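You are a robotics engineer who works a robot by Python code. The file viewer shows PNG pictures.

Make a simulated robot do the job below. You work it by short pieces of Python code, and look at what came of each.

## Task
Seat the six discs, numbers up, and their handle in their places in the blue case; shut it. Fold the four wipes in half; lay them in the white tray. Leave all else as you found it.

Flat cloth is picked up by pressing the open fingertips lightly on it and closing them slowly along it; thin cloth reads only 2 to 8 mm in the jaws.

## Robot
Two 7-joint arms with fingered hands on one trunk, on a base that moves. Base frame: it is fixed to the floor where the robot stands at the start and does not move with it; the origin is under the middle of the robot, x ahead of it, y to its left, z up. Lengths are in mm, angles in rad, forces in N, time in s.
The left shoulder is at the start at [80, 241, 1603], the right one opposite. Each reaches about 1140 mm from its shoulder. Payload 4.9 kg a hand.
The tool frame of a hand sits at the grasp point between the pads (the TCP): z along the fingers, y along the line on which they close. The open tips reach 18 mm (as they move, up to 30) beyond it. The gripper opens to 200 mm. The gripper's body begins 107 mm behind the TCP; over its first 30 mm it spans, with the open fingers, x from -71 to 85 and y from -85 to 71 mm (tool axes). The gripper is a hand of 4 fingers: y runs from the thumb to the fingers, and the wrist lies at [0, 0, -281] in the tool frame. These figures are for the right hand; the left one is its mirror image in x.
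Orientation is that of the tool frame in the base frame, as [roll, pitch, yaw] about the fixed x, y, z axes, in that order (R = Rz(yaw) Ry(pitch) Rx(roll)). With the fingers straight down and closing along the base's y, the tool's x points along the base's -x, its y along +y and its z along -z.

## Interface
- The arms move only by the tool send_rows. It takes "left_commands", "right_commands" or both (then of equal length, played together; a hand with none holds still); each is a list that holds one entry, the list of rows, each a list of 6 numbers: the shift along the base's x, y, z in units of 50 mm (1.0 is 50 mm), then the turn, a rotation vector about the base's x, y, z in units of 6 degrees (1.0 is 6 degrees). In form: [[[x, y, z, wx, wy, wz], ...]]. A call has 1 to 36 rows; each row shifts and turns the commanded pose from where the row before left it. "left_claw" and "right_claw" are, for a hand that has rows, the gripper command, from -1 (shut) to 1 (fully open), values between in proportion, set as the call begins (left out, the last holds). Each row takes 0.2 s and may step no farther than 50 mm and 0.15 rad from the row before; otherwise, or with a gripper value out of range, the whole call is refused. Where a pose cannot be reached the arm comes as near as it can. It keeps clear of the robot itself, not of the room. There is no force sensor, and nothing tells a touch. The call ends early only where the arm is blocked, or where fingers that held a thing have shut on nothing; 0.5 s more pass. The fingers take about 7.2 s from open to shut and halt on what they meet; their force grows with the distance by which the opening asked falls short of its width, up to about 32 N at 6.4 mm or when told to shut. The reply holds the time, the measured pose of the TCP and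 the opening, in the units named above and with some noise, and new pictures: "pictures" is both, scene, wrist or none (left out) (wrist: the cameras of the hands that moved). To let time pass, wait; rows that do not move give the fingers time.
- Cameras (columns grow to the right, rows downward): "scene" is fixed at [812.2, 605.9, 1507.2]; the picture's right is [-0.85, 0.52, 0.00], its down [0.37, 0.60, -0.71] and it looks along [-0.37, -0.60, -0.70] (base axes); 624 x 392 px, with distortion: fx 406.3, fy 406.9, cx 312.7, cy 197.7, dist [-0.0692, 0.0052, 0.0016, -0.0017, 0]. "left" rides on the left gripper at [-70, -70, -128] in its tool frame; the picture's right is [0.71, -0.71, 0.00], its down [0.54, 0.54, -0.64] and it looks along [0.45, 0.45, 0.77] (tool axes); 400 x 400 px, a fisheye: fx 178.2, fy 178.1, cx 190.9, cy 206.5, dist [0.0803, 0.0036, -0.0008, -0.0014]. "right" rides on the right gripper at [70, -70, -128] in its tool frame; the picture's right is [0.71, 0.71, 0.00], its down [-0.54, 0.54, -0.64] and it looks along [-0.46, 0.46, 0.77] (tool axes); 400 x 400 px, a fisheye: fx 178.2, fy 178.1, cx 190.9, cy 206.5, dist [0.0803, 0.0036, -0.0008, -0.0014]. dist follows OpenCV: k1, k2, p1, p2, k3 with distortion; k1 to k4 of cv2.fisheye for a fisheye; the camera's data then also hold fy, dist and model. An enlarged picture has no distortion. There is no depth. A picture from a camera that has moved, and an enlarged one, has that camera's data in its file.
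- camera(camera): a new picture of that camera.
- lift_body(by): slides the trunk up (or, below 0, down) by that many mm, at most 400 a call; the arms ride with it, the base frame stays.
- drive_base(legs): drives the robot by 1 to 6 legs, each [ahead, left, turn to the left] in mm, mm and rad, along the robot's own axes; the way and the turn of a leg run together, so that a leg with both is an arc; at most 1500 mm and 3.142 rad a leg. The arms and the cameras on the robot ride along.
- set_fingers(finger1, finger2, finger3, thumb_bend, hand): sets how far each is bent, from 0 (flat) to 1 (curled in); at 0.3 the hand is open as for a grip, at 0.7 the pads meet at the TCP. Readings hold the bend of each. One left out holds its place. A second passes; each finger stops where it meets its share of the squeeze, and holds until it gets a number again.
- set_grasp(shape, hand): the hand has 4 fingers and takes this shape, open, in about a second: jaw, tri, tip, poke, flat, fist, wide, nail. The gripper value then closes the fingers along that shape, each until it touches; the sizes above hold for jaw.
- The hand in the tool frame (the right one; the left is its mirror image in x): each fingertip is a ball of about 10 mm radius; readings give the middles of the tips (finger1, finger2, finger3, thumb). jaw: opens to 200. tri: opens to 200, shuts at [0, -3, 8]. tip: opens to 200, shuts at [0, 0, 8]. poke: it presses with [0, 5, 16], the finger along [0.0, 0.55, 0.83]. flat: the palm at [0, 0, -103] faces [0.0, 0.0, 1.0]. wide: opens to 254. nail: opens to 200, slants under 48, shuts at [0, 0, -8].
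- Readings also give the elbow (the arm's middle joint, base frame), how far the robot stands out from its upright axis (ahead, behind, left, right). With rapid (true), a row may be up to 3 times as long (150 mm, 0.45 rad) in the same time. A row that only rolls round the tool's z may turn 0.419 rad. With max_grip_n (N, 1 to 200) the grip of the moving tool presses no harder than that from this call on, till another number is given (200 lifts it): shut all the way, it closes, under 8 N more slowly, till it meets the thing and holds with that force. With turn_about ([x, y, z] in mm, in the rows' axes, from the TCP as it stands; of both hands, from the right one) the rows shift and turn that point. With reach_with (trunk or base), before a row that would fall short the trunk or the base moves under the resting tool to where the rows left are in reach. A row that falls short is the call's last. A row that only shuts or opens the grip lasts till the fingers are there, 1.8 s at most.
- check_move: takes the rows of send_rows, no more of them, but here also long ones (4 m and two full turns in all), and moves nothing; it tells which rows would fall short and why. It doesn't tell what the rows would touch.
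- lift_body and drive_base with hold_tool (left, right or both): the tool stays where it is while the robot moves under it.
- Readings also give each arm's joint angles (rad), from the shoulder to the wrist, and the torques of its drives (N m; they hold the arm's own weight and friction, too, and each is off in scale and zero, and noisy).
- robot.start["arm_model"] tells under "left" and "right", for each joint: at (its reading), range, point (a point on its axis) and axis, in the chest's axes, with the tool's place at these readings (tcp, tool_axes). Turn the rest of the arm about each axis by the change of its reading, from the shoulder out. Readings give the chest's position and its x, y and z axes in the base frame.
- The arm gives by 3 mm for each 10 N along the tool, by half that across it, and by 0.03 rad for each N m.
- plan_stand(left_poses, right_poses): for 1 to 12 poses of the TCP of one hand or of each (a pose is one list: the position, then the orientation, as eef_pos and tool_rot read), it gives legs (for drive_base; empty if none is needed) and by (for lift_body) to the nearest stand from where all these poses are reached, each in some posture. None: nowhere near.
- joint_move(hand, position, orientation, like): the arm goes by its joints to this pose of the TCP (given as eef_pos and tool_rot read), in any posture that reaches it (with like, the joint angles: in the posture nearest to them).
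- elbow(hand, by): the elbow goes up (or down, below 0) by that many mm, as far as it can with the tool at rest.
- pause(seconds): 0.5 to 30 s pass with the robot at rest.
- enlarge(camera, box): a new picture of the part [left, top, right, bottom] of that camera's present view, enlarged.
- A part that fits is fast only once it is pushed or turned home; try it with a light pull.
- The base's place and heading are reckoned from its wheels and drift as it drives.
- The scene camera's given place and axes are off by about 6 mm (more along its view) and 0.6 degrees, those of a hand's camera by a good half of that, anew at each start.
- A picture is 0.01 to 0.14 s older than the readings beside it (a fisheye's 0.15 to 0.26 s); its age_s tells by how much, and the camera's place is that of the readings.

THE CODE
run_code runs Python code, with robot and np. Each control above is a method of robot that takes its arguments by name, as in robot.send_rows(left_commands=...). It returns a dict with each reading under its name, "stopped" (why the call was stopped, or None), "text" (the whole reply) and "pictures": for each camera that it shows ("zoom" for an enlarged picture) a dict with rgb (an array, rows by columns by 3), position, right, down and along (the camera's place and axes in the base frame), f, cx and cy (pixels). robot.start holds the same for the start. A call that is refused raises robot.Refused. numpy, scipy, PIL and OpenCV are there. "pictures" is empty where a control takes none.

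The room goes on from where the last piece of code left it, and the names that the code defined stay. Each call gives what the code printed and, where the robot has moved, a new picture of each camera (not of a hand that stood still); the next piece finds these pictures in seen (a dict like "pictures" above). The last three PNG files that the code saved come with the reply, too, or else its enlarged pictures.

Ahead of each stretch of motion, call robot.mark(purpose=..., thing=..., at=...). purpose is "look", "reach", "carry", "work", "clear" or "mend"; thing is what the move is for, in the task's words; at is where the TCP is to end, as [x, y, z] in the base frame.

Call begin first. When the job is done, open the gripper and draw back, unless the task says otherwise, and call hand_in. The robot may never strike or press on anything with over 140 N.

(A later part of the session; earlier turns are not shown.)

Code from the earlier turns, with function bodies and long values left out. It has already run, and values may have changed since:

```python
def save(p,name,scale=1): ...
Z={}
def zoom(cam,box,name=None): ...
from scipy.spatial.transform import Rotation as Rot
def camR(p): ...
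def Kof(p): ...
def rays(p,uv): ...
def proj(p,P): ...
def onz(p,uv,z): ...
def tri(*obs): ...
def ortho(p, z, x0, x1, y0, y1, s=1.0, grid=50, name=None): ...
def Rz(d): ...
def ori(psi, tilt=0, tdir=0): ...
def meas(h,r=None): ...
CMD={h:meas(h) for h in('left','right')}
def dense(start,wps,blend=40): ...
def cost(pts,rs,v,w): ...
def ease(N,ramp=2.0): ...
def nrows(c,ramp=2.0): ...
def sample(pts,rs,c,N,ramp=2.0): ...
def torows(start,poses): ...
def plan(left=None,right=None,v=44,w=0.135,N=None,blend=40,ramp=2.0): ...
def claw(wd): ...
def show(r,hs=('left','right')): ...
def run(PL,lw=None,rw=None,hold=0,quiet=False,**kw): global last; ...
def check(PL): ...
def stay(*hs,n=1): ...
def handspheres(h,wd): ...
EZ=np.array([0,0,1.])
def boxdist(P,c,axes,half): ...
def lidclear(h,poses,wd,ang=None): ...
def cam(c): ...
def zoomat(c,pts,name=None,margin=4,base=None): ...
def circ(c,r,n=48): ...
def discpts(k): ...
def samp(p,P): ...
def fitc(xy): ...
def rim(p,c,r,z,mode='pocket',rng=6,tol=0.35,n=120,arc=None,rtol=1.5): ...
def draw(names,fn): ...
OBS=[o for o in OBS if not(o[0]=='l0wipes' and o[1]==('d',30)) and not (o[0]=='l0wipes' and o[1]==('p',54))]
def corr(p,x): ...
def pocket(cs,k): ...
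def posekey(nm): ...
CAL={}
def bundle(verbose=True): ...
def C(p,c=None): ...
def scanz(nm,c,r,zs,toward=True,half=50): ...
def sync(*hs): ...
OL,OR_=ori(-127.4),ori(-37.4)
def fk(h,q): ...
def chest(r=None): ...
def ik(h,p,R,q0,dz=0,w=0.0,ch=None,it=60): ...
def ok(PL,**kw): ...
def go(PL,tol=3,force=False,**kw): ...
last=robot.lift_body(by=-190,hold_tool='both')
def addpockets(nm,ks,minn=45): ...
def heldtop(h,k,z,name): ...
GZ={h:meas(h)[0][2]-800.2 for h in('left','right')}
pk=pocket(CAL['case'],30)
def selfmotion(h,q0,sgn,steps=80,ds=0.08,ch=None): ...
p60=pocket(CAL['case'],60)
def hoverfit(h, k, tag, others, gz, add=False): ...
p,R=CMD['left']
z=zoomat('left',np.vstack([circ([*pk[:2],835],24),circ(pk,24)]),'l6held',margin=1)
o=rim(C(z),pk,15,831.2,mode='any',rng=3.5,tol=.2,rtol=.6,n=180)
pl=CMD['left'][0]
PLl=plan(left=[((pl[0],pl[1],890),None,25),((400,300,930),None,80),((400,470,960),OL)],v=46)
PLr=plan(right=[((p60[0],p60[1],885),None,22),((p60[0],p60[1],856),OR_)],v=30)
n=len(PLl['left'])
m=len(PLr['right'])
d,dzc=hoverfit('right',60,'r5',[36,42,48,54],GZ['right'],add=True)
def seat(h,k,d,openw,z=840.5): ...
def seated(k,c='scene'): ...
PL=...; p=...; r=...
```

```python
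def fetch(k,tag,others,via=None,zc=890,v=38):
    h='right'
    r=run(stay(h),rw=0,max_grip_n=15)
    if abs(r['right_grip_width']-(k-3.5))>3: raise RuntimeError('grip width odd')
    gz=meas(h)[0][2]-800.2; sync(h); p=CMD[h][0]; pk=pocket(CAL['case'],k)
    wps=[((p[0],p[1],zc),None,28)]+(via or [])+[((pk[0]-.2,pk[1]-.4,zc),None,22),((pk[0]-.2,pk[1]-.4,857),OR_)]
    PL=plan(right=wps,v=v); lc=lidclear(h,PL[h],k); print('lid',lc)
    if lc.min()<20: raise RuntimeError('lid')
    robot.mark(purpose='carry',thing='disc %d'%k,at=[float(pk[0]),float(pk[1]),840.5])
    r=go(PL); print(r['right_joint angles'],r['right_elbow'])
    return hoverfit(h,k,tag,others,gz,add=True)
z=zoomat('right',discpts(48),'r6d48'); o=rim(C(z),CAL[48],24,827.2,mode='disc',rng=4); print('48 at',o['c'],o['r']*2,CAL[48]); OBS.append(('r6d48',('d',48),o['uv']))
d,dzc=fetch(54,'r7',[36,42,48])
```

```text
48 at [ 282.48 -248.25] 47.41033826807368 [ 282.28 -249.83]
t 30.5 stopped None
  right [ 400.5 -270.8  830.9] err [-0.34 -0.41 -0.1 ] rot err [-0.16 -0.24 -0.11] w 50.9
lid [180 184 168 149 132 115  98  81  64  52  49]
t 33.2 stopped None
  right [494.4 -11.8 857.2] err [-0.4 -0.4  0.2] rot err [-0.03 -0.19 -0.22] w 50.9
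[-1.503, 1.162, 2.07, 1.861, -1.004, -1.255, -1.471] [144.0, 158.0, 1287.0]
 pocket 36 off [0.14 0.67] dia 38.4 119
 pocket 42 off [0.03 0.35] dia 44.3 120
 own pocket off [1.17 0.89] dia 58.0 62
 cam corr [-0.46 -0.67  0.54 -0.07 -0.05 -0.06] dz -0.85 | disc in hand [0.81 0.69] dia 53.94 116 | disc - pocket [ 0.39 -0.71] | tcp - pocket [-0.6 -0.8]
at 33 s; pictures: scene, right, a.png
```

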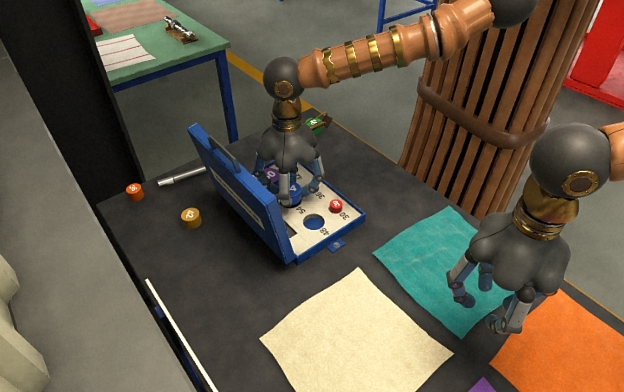

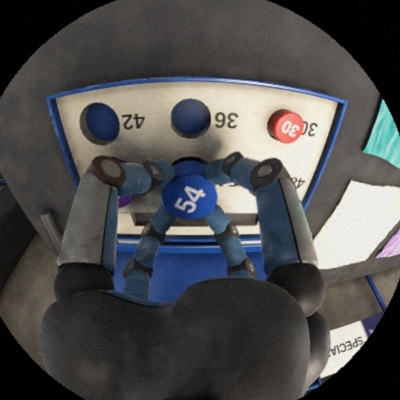

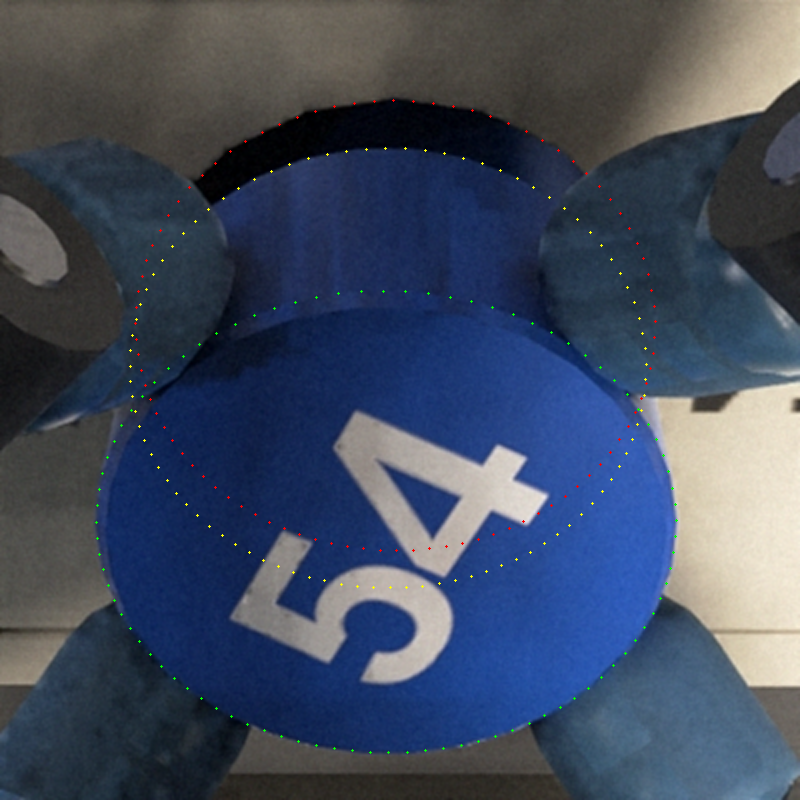

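```python
if seat('right',54,d*0.9,65):
    p=CMD['right'][0]; t=CAL[36]+[0,0.5]
    PL=plan(right=[((p[0],p[1],885),None,22),((500,-250,905),None,100),((t[0],t[1],890),OR_)],v=47)
    lc=lidclear('right',PL['right'],65); print(lc)
    if lc.min()>20:
        robot.mark(purpose='reach',thing='disc 36',at=[*map(float,t),831])
        r=go(PL,rw=54); print(r['right_joint angles'],r['right_elbow'])
        seated(54)
        for q,el,m in selfmotion('right',last['right_joint angles'],1,75)[::5]: print(q,el.round(),round(m,2))
```

```text
t 34.5 stopped None
  right [494.7 -10.5 840.2] err [ 0.65  0.66 -0.3 ] rot err [-0.    0.    0.11] w 50.9
[ 48  55  60  65  70  66  51  40  36  35  43  65  88 100]
t 39.0 stopped None
  right [ 811.3 -239.8  889.4] err [ 0.29 -0.21 -0.6 ] rot err [0.08 0.44 0.01] w 54.0
[-0.529, 1.114, 1.576, 1.012, -1.176, -1.337, -1.45] [447.0, -74.0, 1286.0]
seated? 54 (array([-0.73, -1.75]), np.float64(54.0), 169)
[-0.53  1.14  1.63  1.01 -1.22 -1.31 -1.46] [ 451.  -71. 1295.] 0.7
[-0.5   1.27  1.88  1.01 -1.46 -1.17 -1.5 ] [ 471.  -70. 1341.] 0.69
[-0.45  1.4   2.12  1.01 -1.71 -1.02 -1.49] [ 489.  -83. 1385.] 0.45
[-0.37  1.5   2.35  1.01 -1.98 -0.89 -1.45] [ 505. -108. 1421.] 0.22
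[-0.27  1.57  2.57  1.01 -2.26 -0.78 -1.36] [ 516. -139. 1449.] -0.0
[-0.18  1.62  2.78  1.01 -2.55 -0.71 -1.23] [ 524. -173. 1466.] -0.21
[-0.09  1.64  2.97  1.01 -2.85 -0.66 -1.08] [ 528. -208. 1476.] -0.4
[ 0.01  1.65  3.15  1.01 -3.15 -0.65 -0.92] [ 529. -242. 1479.] -0.58
[ 0.1   1.64  3.33  1.01 -3.45 -0.66 -0.76] [ 527. -276. 1476.] -0.77
[ 0.19  1.62  3.52  1.01 -3.75 -0.71 -0.61] [ 523. -310. 1466.] -0.96
[ 0.29  1.57  3.73  1.01 -4.04 -0.79 -0.48] [ 515. -344. 1447.] -1.17
[ 0.38  1.49  3.95  1.01 -4.31 -0.9  -0.39] [ 503. -375. 1419.] -1.45
[ 0.46  1.39  4.18  1.01 -4.58 -1.03 -0.35] [ 487. -399. 1382.] -1.72
[ 0.51  1.26  4.43  1.01 -4.83 -1.17 -0.35] [ 468. -411. 1338.] -1.97
[ 0.53  1.13  4.67  1.01 -5.07 -1.31 -0.38] [ 449. -409. 1292.] -2.21
at 39 s; pictures: scene, right, 141_zoom.png
```

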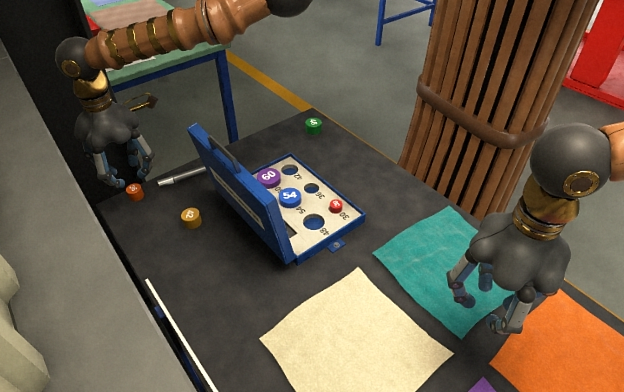

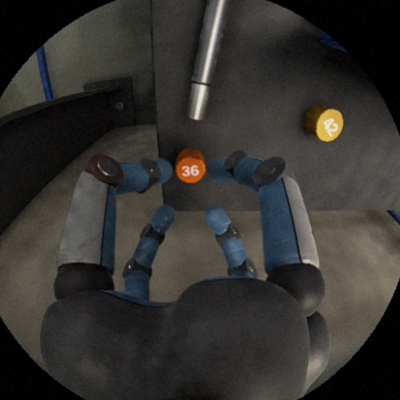

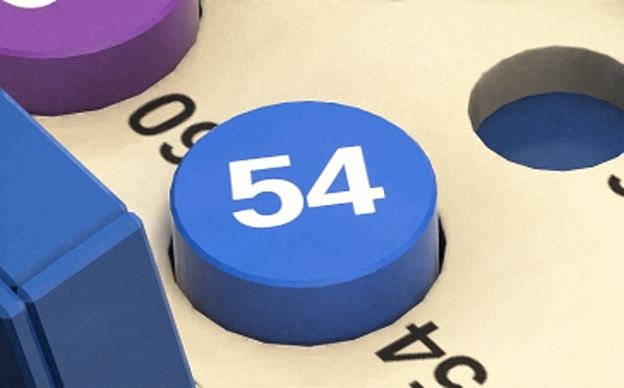

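```python
for k in(36,42):
    nm='r8d%d'%k; z=zoomat('right',discpts(k),nm); o=rim(C(z),CAL[k],k/2,827.2,mode='disc',rng=5); print(k,'at',o['c'],o['r']*2,CAL[k]); OBS.append((nm,('d',k),o['uv']))
z=zoomat('right',np.array([[590,-260,800],[590,-215,825],[770,-260,800],[770,-215,825]]),'r8handle')
SM=selfmotion('right',last['right_joint angles'],-1,75)
for q,el,m in SM[::5]: print(q,el.round(),round(m,2))
a=ortho(C(z),810,570,780,-280,-200,s=4,grid=10); b=ortho(C(Z['r0handle']),810,570,780,-280,-200,s=4,grid=10); c=ortho(C(Z['r1handle']),810,570,780,-280,-200,s=4,grid=10); d_=ortho(C(Z['s0handle']),810,570,780,-280,-200,s=4,grid=10)
save(np.hstack([a,b,c,d_]),'a.png')
```

```text
36 at [ 811.81 -238.15] 35.84265304203448 [ 811.01 -240.09]
42 at [719.9  -79.86] 42.001317770374754 [718.89 -81.7 ]
[-0.53  1.09  1.52  1.01 -1.13 -1.36 -1.44] [ 443.  -75. 1277.] 0.64
[-0.5   0.96  1.26  1.01 -0.9  -1.48 -1.36] [ 426.  -94. 1237.] 0.52
[-0.43  0.85  0.99  1.01 -0.67 -1.58 -1.27] [ 412. -123. 1205.] 0.43
[-0.33  0.76  0.7   1.01 -0.46 -1.64 -1.17] [ 403. -157. 1183.] 0.37
[-0.2   0.71  0.41  1.01 -0.26 -1.68 -1.06] [ 397. -192. 1169.] 0.33
[-0.05  0.68  0.11  1.01 -0.07 -1.7  -0.96] [ 394. -227. 1163.] 0.31
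[ 0.1   0.69 -0.19  1.01  0.13 -1.69 -0.85] [ 395. -263. 1164.] 0.31
[ 0.24  0.72 -0.49  1.01  0.32 -1.67 -0.75] [ 398. -298. 1172.] 0.34
[ 0.37  0.78 -0.78  1.01  0.53 -1.62 -0.64] [ 404. -333. 1188.] 0.38
[ 0.46  0.88 -1.06  1.01  0.74 -1.55 -0.54] [ 415. -366. 1213.] 0.46
[ 0.52  0.99 -1.33  1.01  0.97 -1.45 -0.46] [ 430. -392. 1248.] 0.56
[ 0.53  1.12 -1.59  1.01  1.2  -1.32 -0.39] [ 448. -409. 1290.] 0.68
[ 0.51  1.26 -1.84  1.01  1.44 -1.18 -0.35] [ 467. -411. 1335.] 0.72
[ 0.46  1.38 -2.08  1.01  1.69 -1.04 -0.35] [ 486. -400. 1380.] 0.48
[ 0.38  1.48 -2.32  1.01  1.95 -0.9  -0.39] [ 502. -377. 1417.] 0.25
at 39 s; pictures: a.png
```

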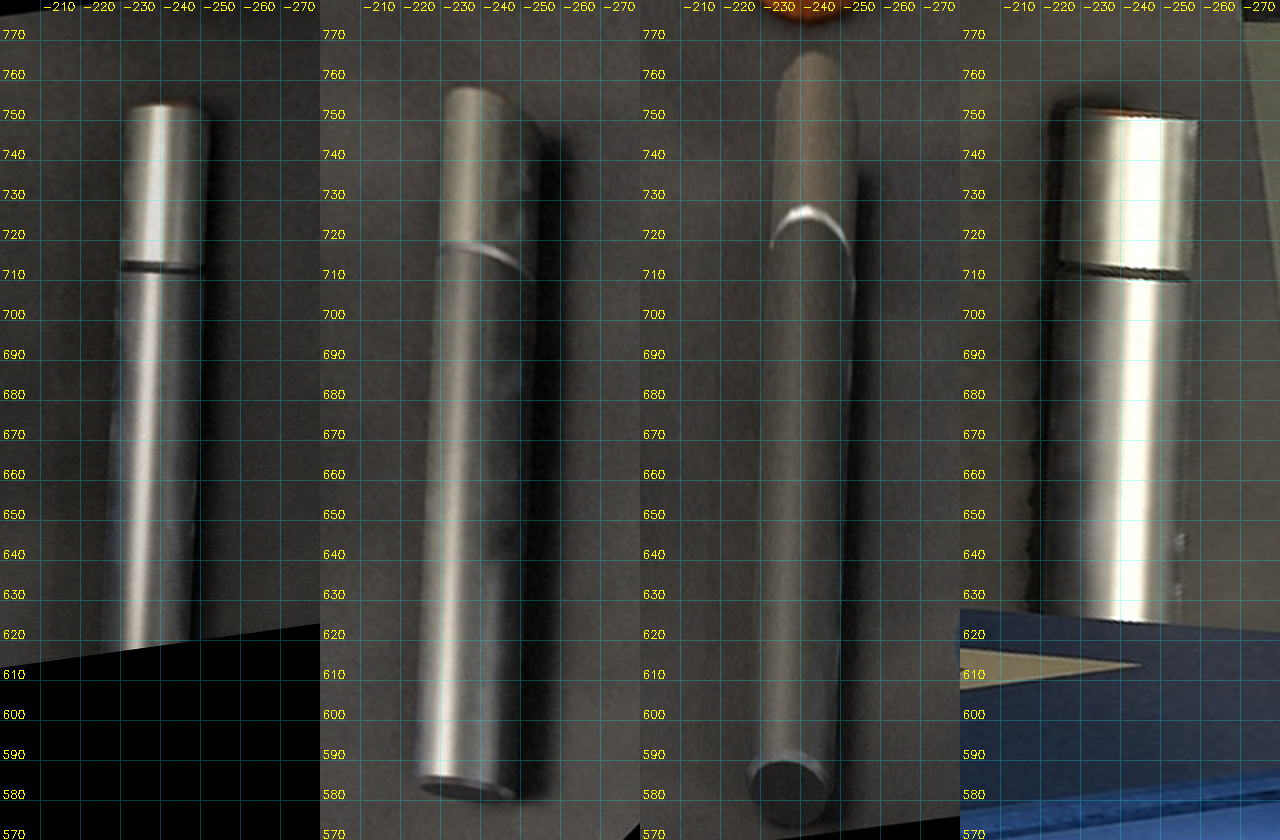

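```python
def jdev(h,qa,qb):
    c,Rc=chest(); return np.array([Rc@fk(h,np.array(qa)+(np.array(qb)-qa)*t)[0]+c for t in np.linspace(0,1,7)]).round()
qa=np.array(last['right_joint angles'])
print(jdev('right',qa,SM[45][0])); print(jdev('right',SM[27][0],SM[45][0]))
robot.mark(purpose='reach',thing='disc 36 (right elbow swings outward, clear of the left arm)',at=[811.5,-239,831])
last=robot.elbow(hand='right',by=-135); print(last['text'])
```

```text
[[ 807. -240.  892.]
 [ 916. -326. 1016.]
 [ 981. -353. 1118.]
 [1007. -331. 1161.]
 [ 993. -287. 1126.]
 [ 929. -251. 1025.]
 [ 807. -240.  892.]]
[[ 807. -240.  892.]
 [ 828. -229.  912.]
 [ 841. -221.  924.]
 [ 845. -217.  928.]
 [ 840. -218.  924.]
 [ 828. -225.  912.]
 [ 807. -240.  892.]]
time_s: 41.9
left_eef_pos: [400.4, 470.0, 960.0]
left_tool_rot: [3.14, -0.004, 0.922]
left_grip_width: 44.1
left_shape: jaw
left_bend: [0.61, 0.61, 0.61, 0.61]
left_fingertips: [[-30.9, -0.1, 7.8], [0.5, 30.8, 7.9], [31.0, -0.5, 7.4], [0.4, -31.0, 7.9]]
left_joint angles: [1.63, 1.478, -2.161, 2.224, 1.103, -1.173, 0.07]
left_joint torques: [-0.04, 31.27, 9.43, 4.67, -0.05, 0.06, 0.01]
left_elbow: [88.0, 685.0, 1418.0]
right_eef_pos: [811.7, -240.1, 889.5]
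right_tool_rot: [-3.138, -0.003, 2.487]
right_grip_width: 54.0
right_shape: jaw
right_bend: [0.59, 0.59, 0.59, 0.59]
right_fingertips: [[36.2, 0.0, 8.9], [-0.5, 37.3, 8.0], [-35.6, -0.3, 7.6], [-0.5, -35.5, 8.6]]
right_joint angles: [-0.056, 0.684, 0.112, 1.016, -0.072, -1.698, -0.956]
right_joint torques: [0.18, 39.26, -2.6, 10.98, 0.27, 0.06, 0.42]
right_elbow: [394.0, -228.0, 1163.0]
trunk travel left (down, up): [-501.0, 339.0]
robot x, y, heading: [0.9, 0.2, 0.001]
stands out: [890.0, 300.0, 770.0, 320.0]
chest position: [5.6, 2.3, 1482.9]
chest axes: [[1.0, 0.0, -0.0038], [0.0, 1.0, -0.0016], [0.0038, 0.0016, 1.0]]
at 42 s; pictures: scene
```

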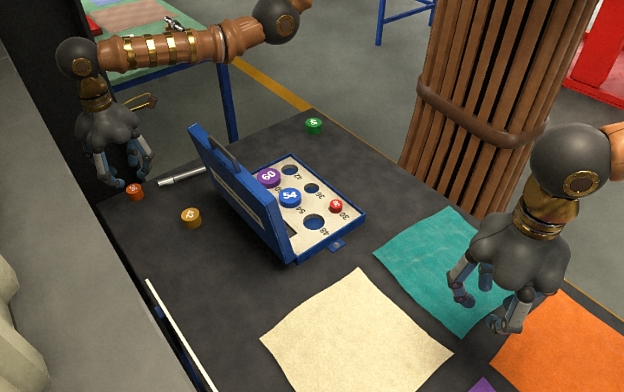

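```python
t=np.array([811.4,-239.4])
ql,e,m,el=ik('right',(*t,868),OR_,SM[43][0]); print(ql,el); print(jdev('right',last['right_joint angles'],ql))
last=robot.joint_move(hand='right',position=[*map(float,t),868.],orientation=[float(a) for a in OR_.as_euler('xyz')],like=[float(a) for a in ql])
print(last['stopped'],last['right_eef_pos'],last['right_joint angles'],last['right_elbow'],last['time_s'])
sync()
r=go(plan(right=[((*t,831),OR_)],v=22)); print(r['right_joint angles'],r['right_elbow'])
```

```text
[ 0.4   0.84 -0.95  0.94  0.65 -1.52 -0.6 ] [ 413.6  -344.23 1201.62]
[[ 808. -241.  893.]
 [ 829. -229.  907.]
 [ 841. -220.  915.]
 [ 845. -216.  914.]
 [ 841. -217.  906.]
 [ 830. -224.  890.]
 [ 811. -239.  868.]]
None [811.5, -239.1, 867.5] [0.403, 0.812, -0.915, 0.974, 0.614, -1.543, -0.606] [407.1, -345.0, 1194.0] 44.9
t 46.2 stopped None
  right [ 811.7 -239.6  831.7] err [ 0.3 -0.2  0.7] rot err [0.05 0.11 0.01] w 54.0
[0.363, 0.81, -0.906, 0.864, 0.613, -1.461, -0.637] [411.0, -332.0, 1194.0]
at 46 s; pictures: scene, right
```

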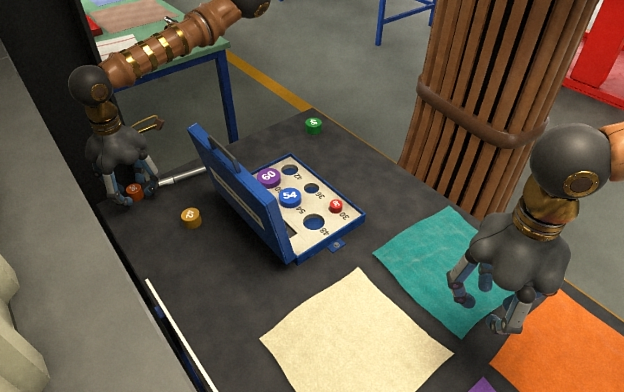

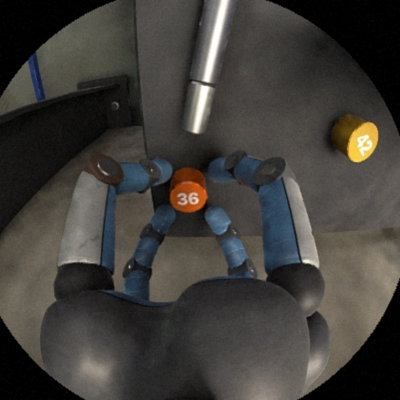

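```python
d,dzc=fetch(36,'r9',[42,48],via=[((480,-255,892),None,110)],v=46)
```

```text
t 47.9 stopped None
  right [ 811.5 -239.7  831.3] err [ 0.1 -0.3  0.3] rot err [0.05 0.11 0.01] w 32.3
lid [102  98  70  48  38  36  48  59  78  97 108 113 116 120 119 116]
t 51.9 stopped None
  right [429.7 -19.9 857.7] err [0.33 0.25 0.7 ] rot err [-0.    0.15  0.01] w 31.9
[1.035, -0.45, -1.241, 1.998, -0.436, -1.819, -0.86] [20.0, -64.0, 1074.0]
 pocket 48 off [1.78 0.78] dia 50.1 55
 own pocket off [2.29 0.87] dia 39.6 64
 cam corr [-0.67 -1.24 -0.58  0.01  0.07 -0.06] dz -0.34 | disc in hand [-0.14 -0.34] dia 35.99 132 | disc - pocket [-1.3  -1.15] | tcp - pocket [ 0.13 -0.15]
at 52 s; pictures: scene, right, a.png
```

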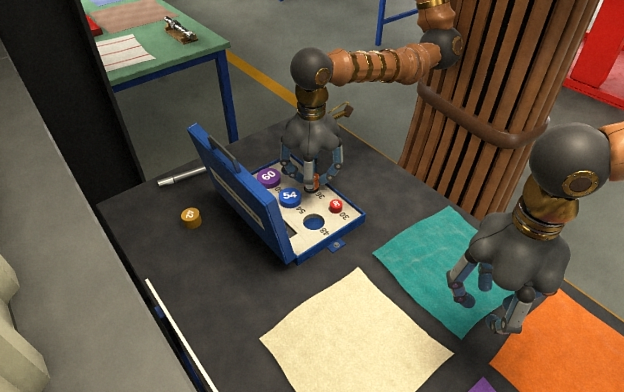

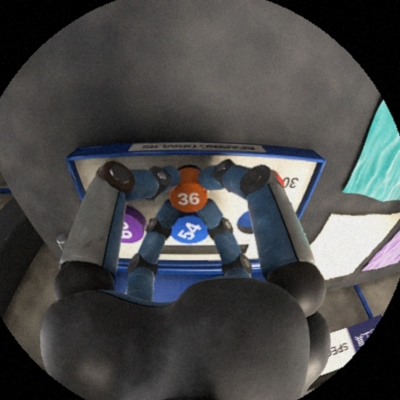

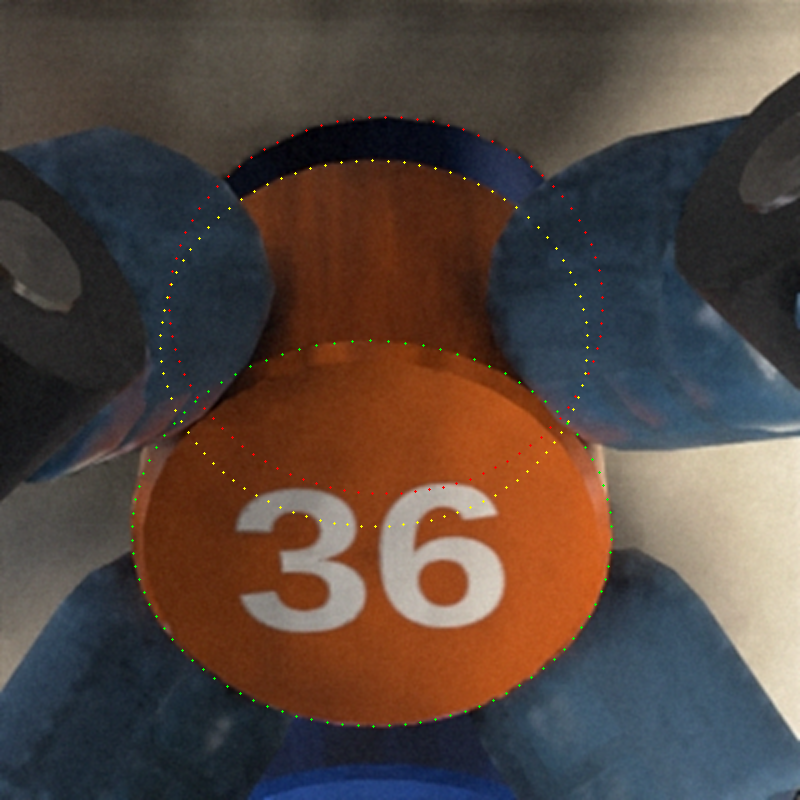

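```python
if seat('right',36,d*0.95,47):
    qa=np.array(last['right_joint angles'])
    for dz in(0,-60):
        for tl in (0,5):
            q,e,m,el=ik('right',(282.4,-249,831),ori(-37.4,tl,187),[1.3,1.0,-2.4,2.3,.5,-1.4,.5],dz,w=.5); print(dz,tl,q,e,m,el)
    for q,el,m in selfmotion('right',qa,1,50)[::5]: print(q,el.round(),round(m,2))
    for q,el,m in selfmotion('right',qa,-1,50)[::5]: print(q,el.round(),round(m,2))
    sync('right'); p=CMD['right'][0]
    print(ok(plan(right=[((p[0],p[1],880),None,22),((282.4,-249,880),None,25),((282.4,-249,831),OR_)],v=40)))
```

```text
t 53.2 stopped None
  right [430.5 -19.  840. ] err [-0.44 -0.19 -0.5 ] rot err [ 0.05 -0.04 -0.  ] w 31.5
0 0 [ 1.37  1.14 -2.57  2.31  0.53 -1.27  0.43] 9.926510702017325 0.0 [ 175.93 -618.79 1266.68]
0 5 [ 1.33  1.14 -2.53  2.27  0.67 -1.3   0.39] 6.04921884069903e-13 0.03879689232583283 [ 192.59 -613.44 1265.63]
-60 0 [ 1.34  1.23 -2.52  2.44  0.6  -1.33  0.49] 6.04921884069903e-13 0.04570741101224263 [ 194.41 -632.39 1243.3 ]
-60 5 [ 1.31  1.22 -2.46  2.4   0.74 -1.36  0.44] 2.8563464471519893e-13 0.10362317962487388 [ 208.13 -627.13 1241.36]
[ 1.06 -0.49 -1.22  1.96 -0.46 -1.76 -0.9 ] [  15.  -48. 1081.] 0.25
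[ 1.21 -0.7  -1.17  1.96 -0.63 -1.63 -1.11] [  16.   32. 1130.] 0.38
[ 1.35 -0.92 -1.09  1.96 -0.78 -1.46 -1.3 ] [  38.  104. 1195.] 0.24
[ 1.49 -1.12 -0.98  1.96 -0.9  -1.27 -1.48] [  82.  156. 1269.] 0.03
[ 1.65 -1.32 -0.85  1.96 -0.99 -1.06 -1.64] [ 143.  184. 1345.] -0.17
[ 1.82 -1.49 -0.7   1.96 -1.05 -0.84 -1.81] [ 214.  184. 1414.] -0.33
[ 2.01 -1.62 -0.54  1.96 -1.06 -0.62 -1.99] [ 287.  159. 1469.] -0.47
[ 2.19 -1.71 -0.37  1.96 -1.   -0.44 -2.21] [ 350.  117. 1506.] -0.56
[ 2.34 -1.75 -0.23  1.96 -0.84 -0.31 -2.48] [ 394.   77. 1524.] -0.6
[ 2.44 -1.77 -0.14  1.96 -0.62 -0.24 -2.78] [ 421.   46. 1532.] -0.62
[ 0.99 -0.41 -1.22  1.96 -0.39 -1.8  -0.81] [  20.  -81. 1067.] 0.21
[ 0.77 -0.23 -1.14  1.96 -0.22 -1.86 -0.61] [  41. -152. 1044.] 0.15
[ 0.48 -0.14 -0.94  1.96 -0.12 -1.87 -0.5 ] [  58. -191. 1037.] 0.13
[ 0.18 -0.1  -0.68  1.96 -0.07 -1.88 -0.44] [  68. -211. 1035.] 0.13
[-0.11 -0.09 -0.42  1.96 -0.03 -1.88 -0.4 ] [  75. -222. 1035.] 0.13
[-0.4  -0.08 -0.15  1.96 -0.01 -1.88 -0.37] [  80. -231. 1034.] 0.13
[-0.69 -0.08  0.13  1.96  0.01 -1.88 -0.35] [  85. -239. 1035.] 0.13
[-0.98 -0.09  0.4   1.96  0.04 -1.88 -0.32] [  91. -248. 1035.] 0.13
[-1.28 -0.1   0.67  1.96  0.07 -1.88 -0.28] [  98. -259. 1035.] 0.13
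[-1.57 -0.14  0.92  1.96  0.12 -1.87 -0.23] [ 111. -276. 1037.] 0.13
True
at 55 s; pictures: scene, right
```

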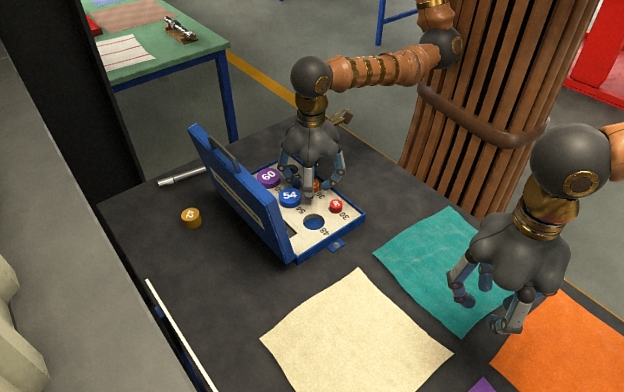

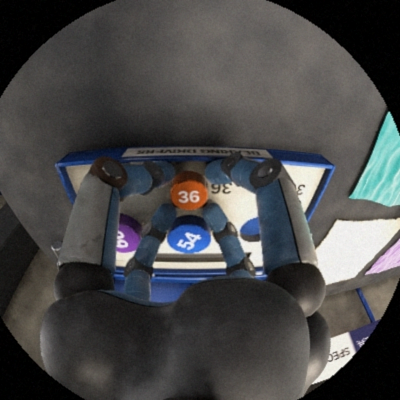

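```python
t=np.array([282.6,-249.0])
robot.mark(purpose='reach',thing='disc 48',at=[*map(float,t),831])
r=go(plan(right=[((p[0],p[1],882),None,22),((*t,882),None,25),((*t,831),OR_)],v=40),rw=66); print(r['right_joint angles'],r['right_elbow'])
seated(36)
z=zoomat('right',discpts(48)); o=rim(C(z),CAL[48],24,827.2,mode='any',rng=4); print('48 at',o['c'],o['r']*2)
if np.linalg.norm(o['c']-meas('right')[0][:2])<3.5:
    d,dzc=fetch(48,'ra',[42],v=44)
```

```text
t 58.5 stopped None
  right [ 282.3 -249.2  831.4] err [-0.3 -0.2  0.4] rot err [-0.25  0.19  0.12] w 65.4
[1.347, -0.869, -0.546, 2.314, -0.41, -1.527, -1.874] [30.0, 75.0, 1168.0]
seated? 36 (array([-1.37, -1.89]), np.float64(36.1), 175)
48 at [ 282.47 -248.76] 47.74742250587954
t 60.2 stopped None
  right [ 282.5 -248.9  831.2] err [-0.1  0.1  0.2] rot err [-0.32  0.1   0.12] w 41.8
lid [285 290 270 245 220 195 170 145 120  95  70  53  51]
t 63.3 stopped None
  right [483.4  78.1 856.7] err [ 0.54  0.21 -0.3 ] rot err [-0.26 -0.3   0.01] w 41.8
[1.429, -0.911, -1.314, 1.752, -0.874, -1.477, -1.077] [70.0, 108.0, 1201.0]
 pocket 42 off [0.43 1.18] dia 44.2 120
 own pocket off [1.3  1.11] dia 51.5 65
 cam corr [-1.1  -0.23 -0.51  0.07  0.05 -0.01] dz 0.24 | disc in hand [1.6  1.77] dia 48.14 124 | disc - pocket [1.29 0.54] | tcp - pocket [ 0.34 -0.19]
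at 63 s; pictures: scene, right, a.png
```

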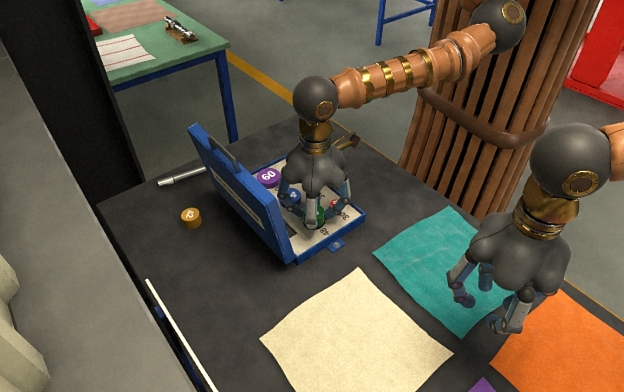

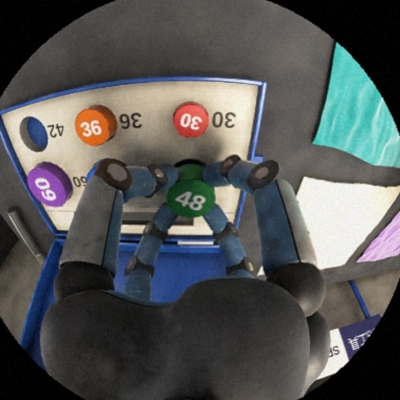

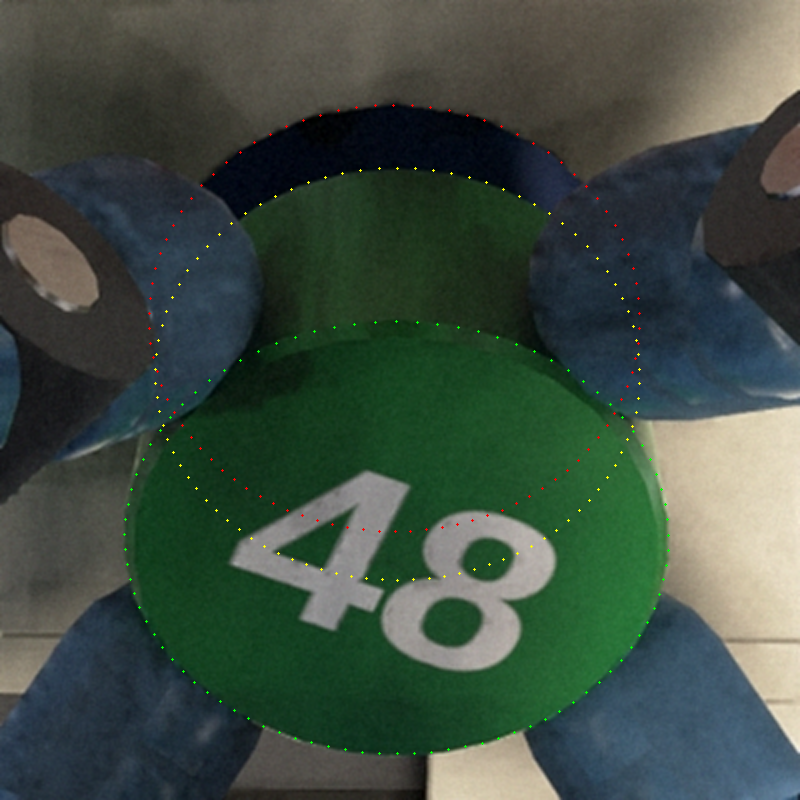

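```python
okk=seat('right',48,d*0.95,59)
cs=CAL['case']; CA=np.radians(cs[2]); EX=np.array([np.cos(CA),np.sin(CA),0]); EY=np.array([-np.sin(CA),np.cos(CA),0]); O=np.array([cs[0],cs[1],0])
def cf(P): P=np.asarray(P,float)-O; return np.stack([P@EX,P@EY,P[...,2]],-1)
def fc(a,b,z): return O+a*EX+b*EY+z*EZ
def orthoc(p,z,a0,a1,b0,b1,s=3,grid=10):
    q=dict(p); M=np.array([EX,EY,EZ]); q['position']=M@(np.asarray(p['position'])-O)
    for k in('right','down','along'): q[k]=M@np.asarray(p[k])
    return ortho(q,z,a0,a1,b0,b1,s=s,grid=grid)
a=orthoc(C(Z['l0case2']),817.8,100,165,-110,110,s=6); b=orthoc(C(Z['r2case']),817.8,100,165,-110,110,s=6); c=orthoc(C(Z['s0case']),817.8,100,165,-110,110,s=6)
save(np.vstack([a,b,c]),'a.png')
a,b,c=C(Z['l0lid']),C(Z['s0lid2']),C(Z['s0lid3'])
hh=lambda u,v:((u+.5)/2-.5,(v+.5)/2-.5)
for nm,u,v in(('lid top inner-left',(445,690),(457,108)),('lid top outer-left',(145,445),(362,175)),('case back-left top',(614,538),(640,612))):
    X,e=tri((a,hh(*u)),(b,hh(*v))); print(nm,cf(X),e)
print('case front-left top',cf(onz(b,hh(1234,244),825)),'lid outer bottom-left',cf(onz(b,hh(552,686),820)))
```

```text
t 64.5 stopped None
  right [481.9  76.9 840.7] err [-0.27 -0.69  0.2 ] rot err [ 0.09 -0.07  0.  ] w 41.8
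lid top inner-left [ 200.2   151.62 1026.1 ] [0.27 0.27]
lid top outer-left [ 223.52  152.01 1022.45] [0.1 0.1]
case back-left top [161.8  151.77 831.63] [0.33 0.33]
case front-left top [-39.69 150.61 825.  ] lid outer bottom-left [186.19 148.91 820.  ]
at 66 s; pictures: scene, right, a.png
```

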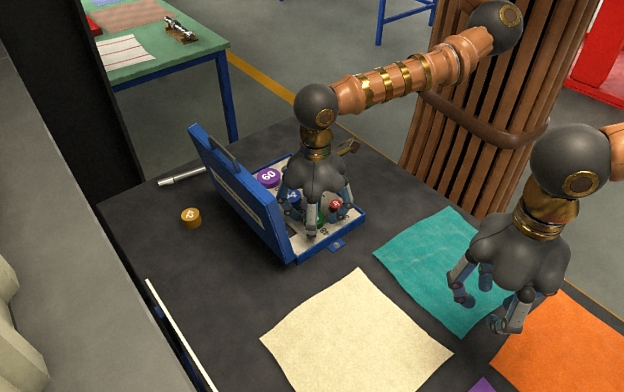

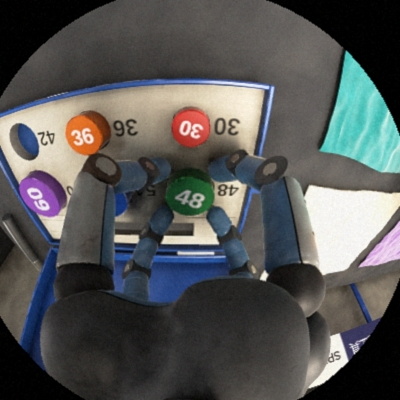

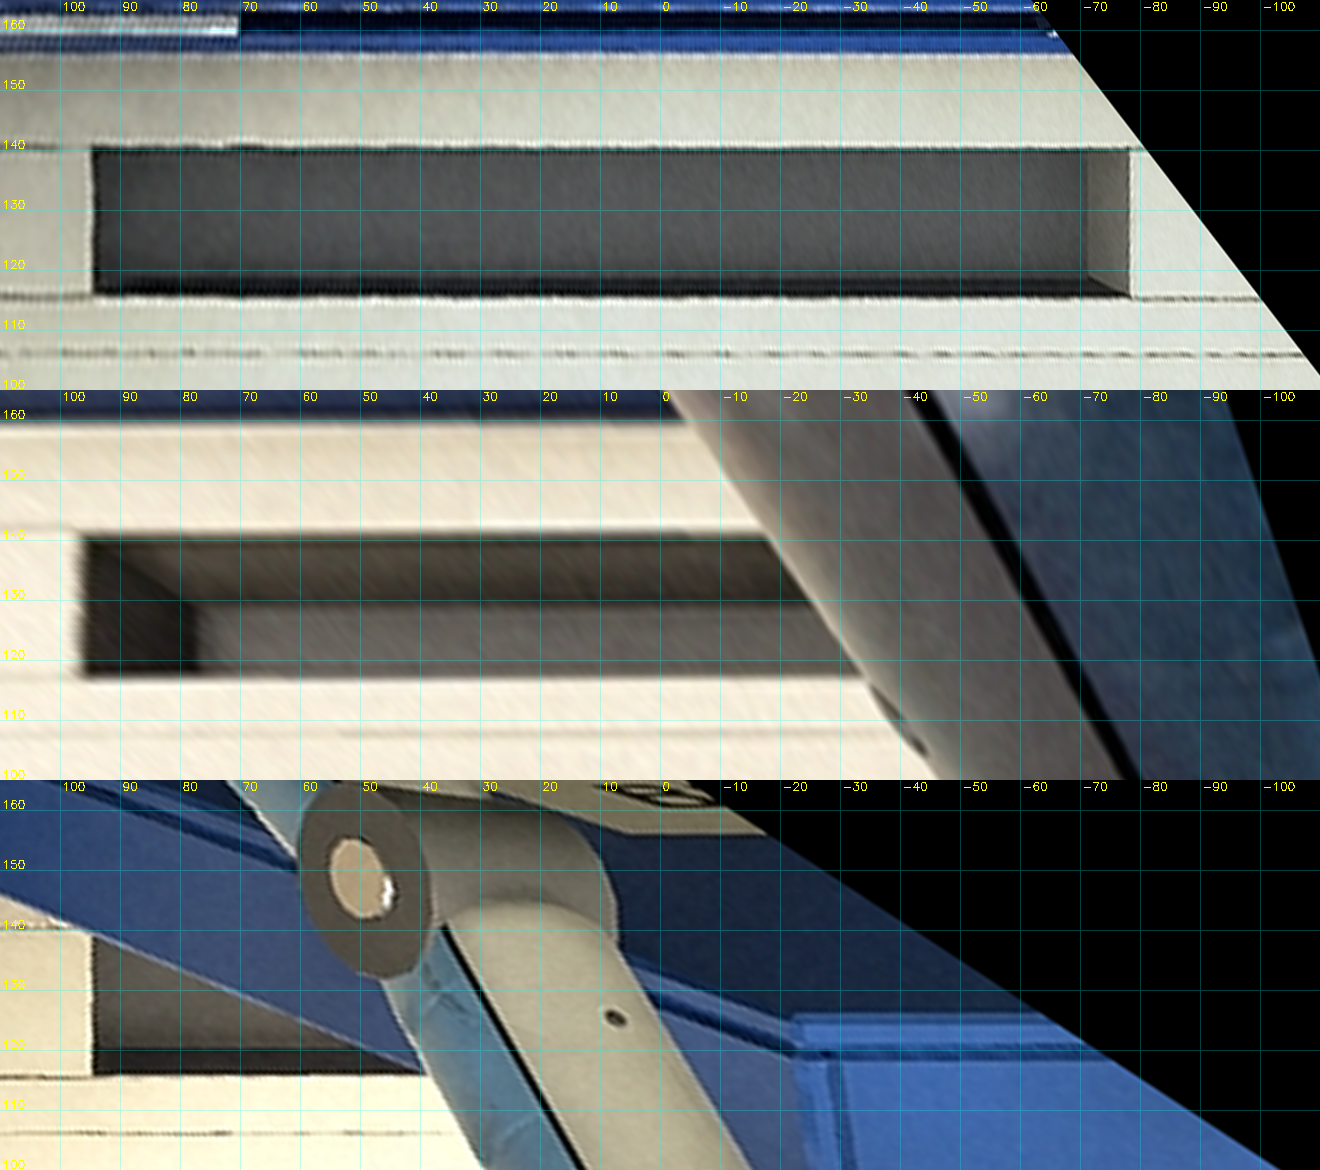

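```python
HINGE=fc(162,0,828)
def handspheres(h,wd):
    S=[]; r=wd/2+10
    for d in([1,0],[0,1],[-1,0],[0,-1]):
        d=np.array(d,float); tip=np.r_[d*r,9]; kn=np.r_[d*(0.55*r+48),-45]; base=np.r_[d*56,-112]
        for t in np.linspace(0,1,5): S.append((tip+t*(kn-tip),11+5*t)); S.append((kn+t*(base-kn),15))
        S.append((np.r_[d*43,-128],31))
    S+= [(np.array([0,0,-150.]),50),(np.array([0,0,-190.]),38),(np.array([0,0,-225.]),36),(np.array([0,0,-281.]),50)]
    S.append((np.array([70 if h=='right' else -70,-70,-138.]),24))
    return np.array([s[0] for s in S]),np.array([s[1] for s in S])
O42=ori(52.6,7,187.6)
t42=np.array([719.4,-80.9,822])-O42.apply([0,0,8]); print(t42)
sync('right'); p=CMD['right'][0]
PL=plan(right=[((p[0],p[1],885),None,22),(fc(75,-275,895),ori(0),90),(fc(310,-275,895),ori(45,5,187.6),80),(t42+14*EX+[0,0,48],O42)],v=47)
print(len(PL['right']),lidclear('right',PL['right'],59),lidclear('right',[(t42,O42)],58)); print(ok(PL))
```

```text
[720.37 -80.77 829.94]
20 [46 51 46 41 37 34 34 57 73 69 59 46 46 49 50 44 32 27 24 24] [19]
CHECK: right hand would fall short: row 10, 11, 12, 13, 14, 15, 16 (row 10: joint 1 at its end (1 is at the shoulder); short by 38.0 mm and 0.122 rad; another posture of the arm reaches the last pose; with reach_with the robot looks for a place from which the rows are in reach)
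right fingertips at the last pose, as now bent (base frame): [[710.0, -110.0, 874.0], [702.0, -55.0, 874.0], [757.0, -48.0, 867.0], [764.0, -103.0, 867.0]]
False
at 66 s; pictures: scene
```

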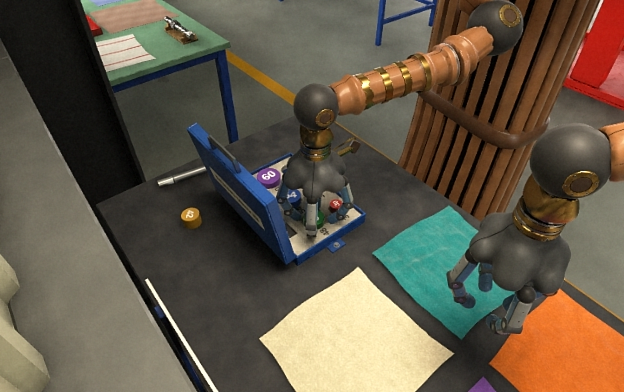

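```python
def jpath(h,qa,qb,n=15):
    c,Rc=chest(); out=[]
    for t in np.linspace(0,1,n):
        x,Rm,P,A=fk(h,np.array(qa)+(np.array(qb)-np.array(qa))*t); out.append((Rc@x+c+[3,0,-1.5],Rot.from_matrix(Rc@Rm)))
    return out
pa=fc(40,85,895)
qa,e,m,el=ik('right',pa,OR_,last['right_joint angles']); print(qa,el)
for pb,psi in((fc(60,-290,900),0),(fc(120,-300,900),10),(fc(20,-290,900),0)):
  for q2 in(0.6,0.9):
    qb,e,m,el=ik('right',pb,ori(psi),[1.2,q2,-1.9,1.9,.5,-1.5,-.5]); J=jpath('right',qa,qb)
    print(pb,qb,el); print(np.array([cf(j[0]) for j in J[::2]]).round().tolist(),lidclear('right',J,59))
```

```text
[ 1.37 -0.94 -1.31  1.87 -0.89 -1.55 -1.11] [  47.46  117.89 1210.61]
[ 527.47 -299.24  900.  ] [ 1.32  0.87 -1.85  1.97  0.83 -1.62 -0.84] [ 198.73 -552.07 1187.94]
[[43.0, 85.0, 893.0], [93.0, 21.0, 875.0], [131.0, -34.0, 869.0], [153.0, -82.0, 871.0], [156.0, -126.0, 874.0], [141.0, -172.0, 877.0], [109.0, -226.0, 883.0], [63.0, -290.0, 898.0]] [ 74  50  28   9  -7 -19 -28 -24 -15  -7   5  23  51  80 116]
[ 527.47 -299.24  900.  ] [ 1.28  0.97 -1.91  1.97  0.89 -1.54 -0.77] [ 217.31 -571.88 1219.58]
[[43.0, 85.0, 893.0], [98.0, 20.0, 875.0], [140.0, -34.0, 872.0], [163.0, -78.0, 874.0], [165.0, -119.0, 876.0], [147.0, -164.0, 877.0], [111.0, -221.0, 882.0], [63.0, -290.0, 898.0]] [ 74  48  24   4 -13 -26 -23 -28 -22 -13   0  19  48  79 116]
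[ 588.27 -301.2   900.  ] [ 1.17  0.91 -1.75  1.81  0.89 -1.57 -1.04] [ 252.15 -542.96 1205.69]
[[43.0, 85.0, 893.0], [85.0, 31.0, 862.0], [118.0, -20.0, 844.0], [140.0, -69.0, 836.0], [151.0, -119.0, 836.0], [149.0, -174.0, 844.0], [139.0, -235.0, 863.0], [123.0, -300.0, 898.0]] [ 74  51  30  11  -5 -19 -28 -27 -21  -9  -3  10  30  57  88]
[ 588.27 -301.2   900.  ] [ 1.14  1.02 -1.84  1.81  0.98 -1.47 -0.97] [ 272.36 -562.47 1243.86]
[[43.0, 85.0, 893.0], [92.0, 30.0, 863.0], [130.0, -18.0, 848.0], [154.0, -63.0, 841.0], [162.0, -110.0, 839.0], [156.0, -164.0, 845.0], [142.0, -228.0, 863.0], [123.0, -300.0, 898.0]] [ 74  48  25   4 -14 -28 -28 -24 -27 -16  -9   3  27  54  88]
[ 487.82 -304.54  900.  ] [ 1.42  0.88 -1.94  2.06  0.81 -1.62 -0.82] [ 164.79 -564.58 1189.53]
[[43.0, 85.0, 893.0], [100.0, 13.0, 883.0], [142.0, -46.0, 886.0], [164.0, -94.0, 894.0], [162.0, -134.0, 897.0], [137.0, -176.0, 896.0], [89.0, -227.0, 893.0], [23.0, -290.0, 898.0]] [ 74  47  24   5 -11 -24 -27 -23 -17  -5  12  37  71 108 150]
[ 487.82 -304.54  900.  ] [ 1.38  0.97 -1.98  2.06  0.86 -1.54 -0.75] [ 183.52 -583.77 1219.14]
[[43.0, 85.0, 893.0], [104.0, 12.0, 883.0], [149.0, -46.0, 888.0], [172.0, -90.0, 896.0], [170.0, -127.0, 899.0], [142.0, -168.0, 896.0], [91.0, -221.0, 892.0], [23.0, -290.0, 898.0]] [ 74  45  21   1 -18 -28 -25 -24 -23 -10   8  33  69 107 150]
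at 66 s; pictures: none, as the robot has not moved
```

```python
for pa,psa in((fc(30,-285,915),-5),(fc(0,-260,915),-5)):
  qa,e,m,el=ik('right',pa,ori(psa),[1.3,-0.7,-0.9,2.0,-.5,-1.6,-1.7]); print('A',qa,el)
  for pb in(fc(230,-300,915),fc(300,-285,915)):
    for q2 in(0.9,1.2):
        qb,e,m,el=ik('right',pb,ori(45,4,187.6),[0.8,q2,-1.2-(q2-.7),1.3,.9,-1.4,-1.2]); J=jpath('right',qa,qb)
        print(pb,qb,el); print(np.array([cf(j[0]) for j in J[::2]]).round().astype(int).tolist(),lidclear('right',J,59))
```

```text
A [ 1.81 -0.3  -1.46  2.06 -0.33 -2.01 -1.98] [ 148.15 -123.13 1055.54]
[ 697.3  -286.63  915.  ] [ 0.84  1.   -1.56  1.43  1.04 -1.57 -1.75] [ 359.82 -489.82 1243.46]
[[34, -286, 913], [51, -280, 877], [65, -279, 847], [79, -283, 827], [99, -294, 822], [131, -304, 833], [176, -309, 863], [233, -300, 913]] [137 130 125 117 108 102  98  97  98 100 102 101  95  88  81]
[ 697.3  -286.63  915.  ] [ 0.83  1.14 -1.73  1.43  1.2  -1.43 -1.68] [ 381.35 -507.23 1293.92]
[[34, -286, 913], [60, -278, 878], [78, -270, 847], [91, -269, 826], [106, -277, 818], [132, -291, 828], [174, -302, 859], [233, -300, 913]] [137 127 119 106  94  85  79  77  78  82  87  93  91  86  81]
[ 764.69 -262.48  915.  ] [ 0.64  1.05 -1.48  1.16  1.09 -1.51 -1.82] [ 415.62 -436.47 1266.46]
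[[34, -286, 913], [49, -272, 861], [58, -270, 818], [72, -279, 790], [100, -297, 783], [148, -312, 800], [218, -312, 843], [303, -285, 913]] [137 128 118 105  96  91  90  92  96 101 100  95  91  83  79]
[ 764.69 -262.48  915.  ] [ 0.64  1.16 -1.65  1.16  1.25 -1.4  -1.78] [ 430.36 -447.47 1303.39]
[[34, -286, 913], [57, -267, 862], [68, -257, 818], [79, -261, 787], [101, -277, 777], [145, -297, 792], [214, -304, 837], [303, -285, 913]] [137 124 109  91  78  70  68  70  76  83  90  87  85  80  79]
A [ 1.56 -0.35 -1.23  2.15 -0.36 -2.   -1.99] [ 115.45  -99.47 1058.32]
[ 697.3  -286.63  915.  ] [ 0.84  1.   -1.56  1.43  1.04 -1.57 -1.75] [ 359.82 -489.82 1243.46]
[[3, -260, 913], [47, -262, 892], [82, -260, 872], [109, -259, 857], [132, -264, 850], [158, -275, 854], [190, -289, 875], [233, -300, 913]] [155 135 116 100  87  76  70  67  67  69  73  73  74  77  81]
[ 697.3  -286.63  915.  ] [ 0.83  1.14 -1.73  1.43  1.2  -1.43 -1.68] [ 381.35 -507.23 1293.92]
[[3, -260, 913], [59, -260, 895], [99, -249, 877], [125, -240, 860], [143, -242, 849], [162, -256, 851], [190, -278, 871], [233, -300, 913]] [155 131 108  87  70  57  48  43  42  45  53  63  67  73  81]
[ 764.69 -262.48  915.  ] [ 0.64  1.05 -1.48  1.16  1.09 -1.51 -1.82] [ 415.62 -436.47 1266.46]
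[[3, -260, 913], [46, -255, 876], [78, -249, 843], [105, -250, 818], [135, -261, 809], [176, -276, 819], [232, -287, 853], [303, -285, 913]] [155 129 106  87  72  62  57  57  60  64  62  63  68  71  79]
[ 764.69 -262.48  915.  ] [ 0.64  1.16 -1.65  1.16  1.25 -1.4  -1.78] [ 430.36 -447.47 1303.39]
[[3, -260, 913], [56, -249, 879], [92, -234, 846], [116, -228, 819], [139, -237, 805], [174, -256, 813], [228, -277, 847], [303, -285, 913]] [155 124  96  71  52  39  32  31  34  43  49  52  59  67  79]
at 66 s; pictures: none, as the robot has not moved
```

```python
PL=plan(right=[((p[0],p[1],888),None,25),(fc(10,-215,915),ori(-10))],v=47)
print(lidclear('right',PL['right'],59))
robot.mark(purpose='reach',thing='disc 42',at=[*map(float,t42)])
r=go(PL); qa=np.array(r['right_joint angles']); print(qa,r['right_elbow'])
seated(48)
for pb in(fc(120,-320,930),fc(170,-310,935),fc(220,-300,940)):
    for q2 in(0.8,1.05):
        qb,e,m,el=ik('right',pb,ori(35,4,187.6),[1.0,q2,-1.5-(q2-.7),1.6,.9,-1.4,-1.2]); J=jpath('right',qa,qb)
        print(pb,qb,el); print(np.array([cf(j[0]) for j in J[::2]]).round().astype(int).tolist(),lidclear('right',J,59))
```

```text
[ 45  53  57  62  68  73  80  95 114 124]
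t 68.1 stopped None
  right [ 467.8 -232.3  915.9] err [-0.17 -0.77  0.9 ] rot err [ 0.06  0.51 -0.18] w 59.7
[ 1.59 -0.53 -1.24  2.15 -0.53 -1.93 -1.99] [124.0, -28.0, 1090.0]
seated? 48 (array([-1.41, -1.61]), np.float64(48.0), 163)
[ 590.92 -321.03  930.  ] [ 1.13  0.98 -1.71  1.79  1.01 -1.63 -1.49] [ 271.   -556.01 1231.64]
[[8, -217, 916], [57, -238, 910], [94, -246, 906], [118, -249, 903], [128, -254, 899], [129, -267, 899], [126, -290, 907], [123, -320, 928]] [127 114 103  93  85  78  74  71  70  72  77  85  95 109 124]
[ 590.92 -321.03  930.  ] [ 1.1   1.13 -1.83  1.79  1.13 -1.49 -1.41] [ 295.02 -577.41 1284.66]
[[8, -217, 916], [67, -240, 914], [111, -244, 913], [136, -240, 909], [143, -240, 902], [138, -252, 899], [129, -281, 905], [123, -320, 928]] [127 112  99  85  72  63  57  55  52  54  60  70  85 103 124]
[ 639.15 -304.49  935.  ] [ 1.    1.01 -1.65  1.66  1.05 -1.61 -1.5 ] [ 316.4  -534.48 1244.75]
[[8, -217, 916], [55, -232, 902], [92, -237, 890], [117, -240, 881], [132, -247, 877], [143, -263, 881], [155, -285, 899], [173, -310, 933]] [127 111  96  84  74  67  62  61  62  65  71  76  81  88  95]
[ 639.15 -304.49  935.  ] [ 0.98  1.14 -1.77  1.66  1.16 -1.49 -1.44] [ 335.69 -551.15 1290.41]
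[[8, -217, 916], [65, -233, 905], [108, -233, 896], [133, -230, 886], [145, -233, 879], [150, -249, 880], [157, -277, 897], [173, -310, 933]] [127 108  92  77  64  55  48  45  44  48  55  66  76  85  95]
[ 687.38 -287.95  940.  ] [ 0.87  1.04 -1.58  1.51  1.08 -1.59 -1.53] [ 358.06 -506.76 1257.7 ]
[[8, -217, 916], [54, -226, 892], [89, -229, 872], [114, -233, 857], [134, -244, 852], [155, -262, 861], [184, -283, 889], [223, -300, 938]] [127 107  90  75  63  56  52  53  56  58  58  60  64  69  74]
[ 687.38 -287.95  940.  ] [ 0.86  1.15 -1.7   1.51  1.19 -1.48 -1.48] [ 373.57 -520.05 1297.07]
[[8, -217, 916], [63, -225, 895], [103, -223, 877], [128, -221, 861], [144, -228, 853], [160, -248, 859], [185, -275, 886], [223, -300, 938]] [127 104  84  66  52  43  38  36  38  44  50  53  59  66  74]
at 68 s; pictures: scene, right, 193_zoom.png
```

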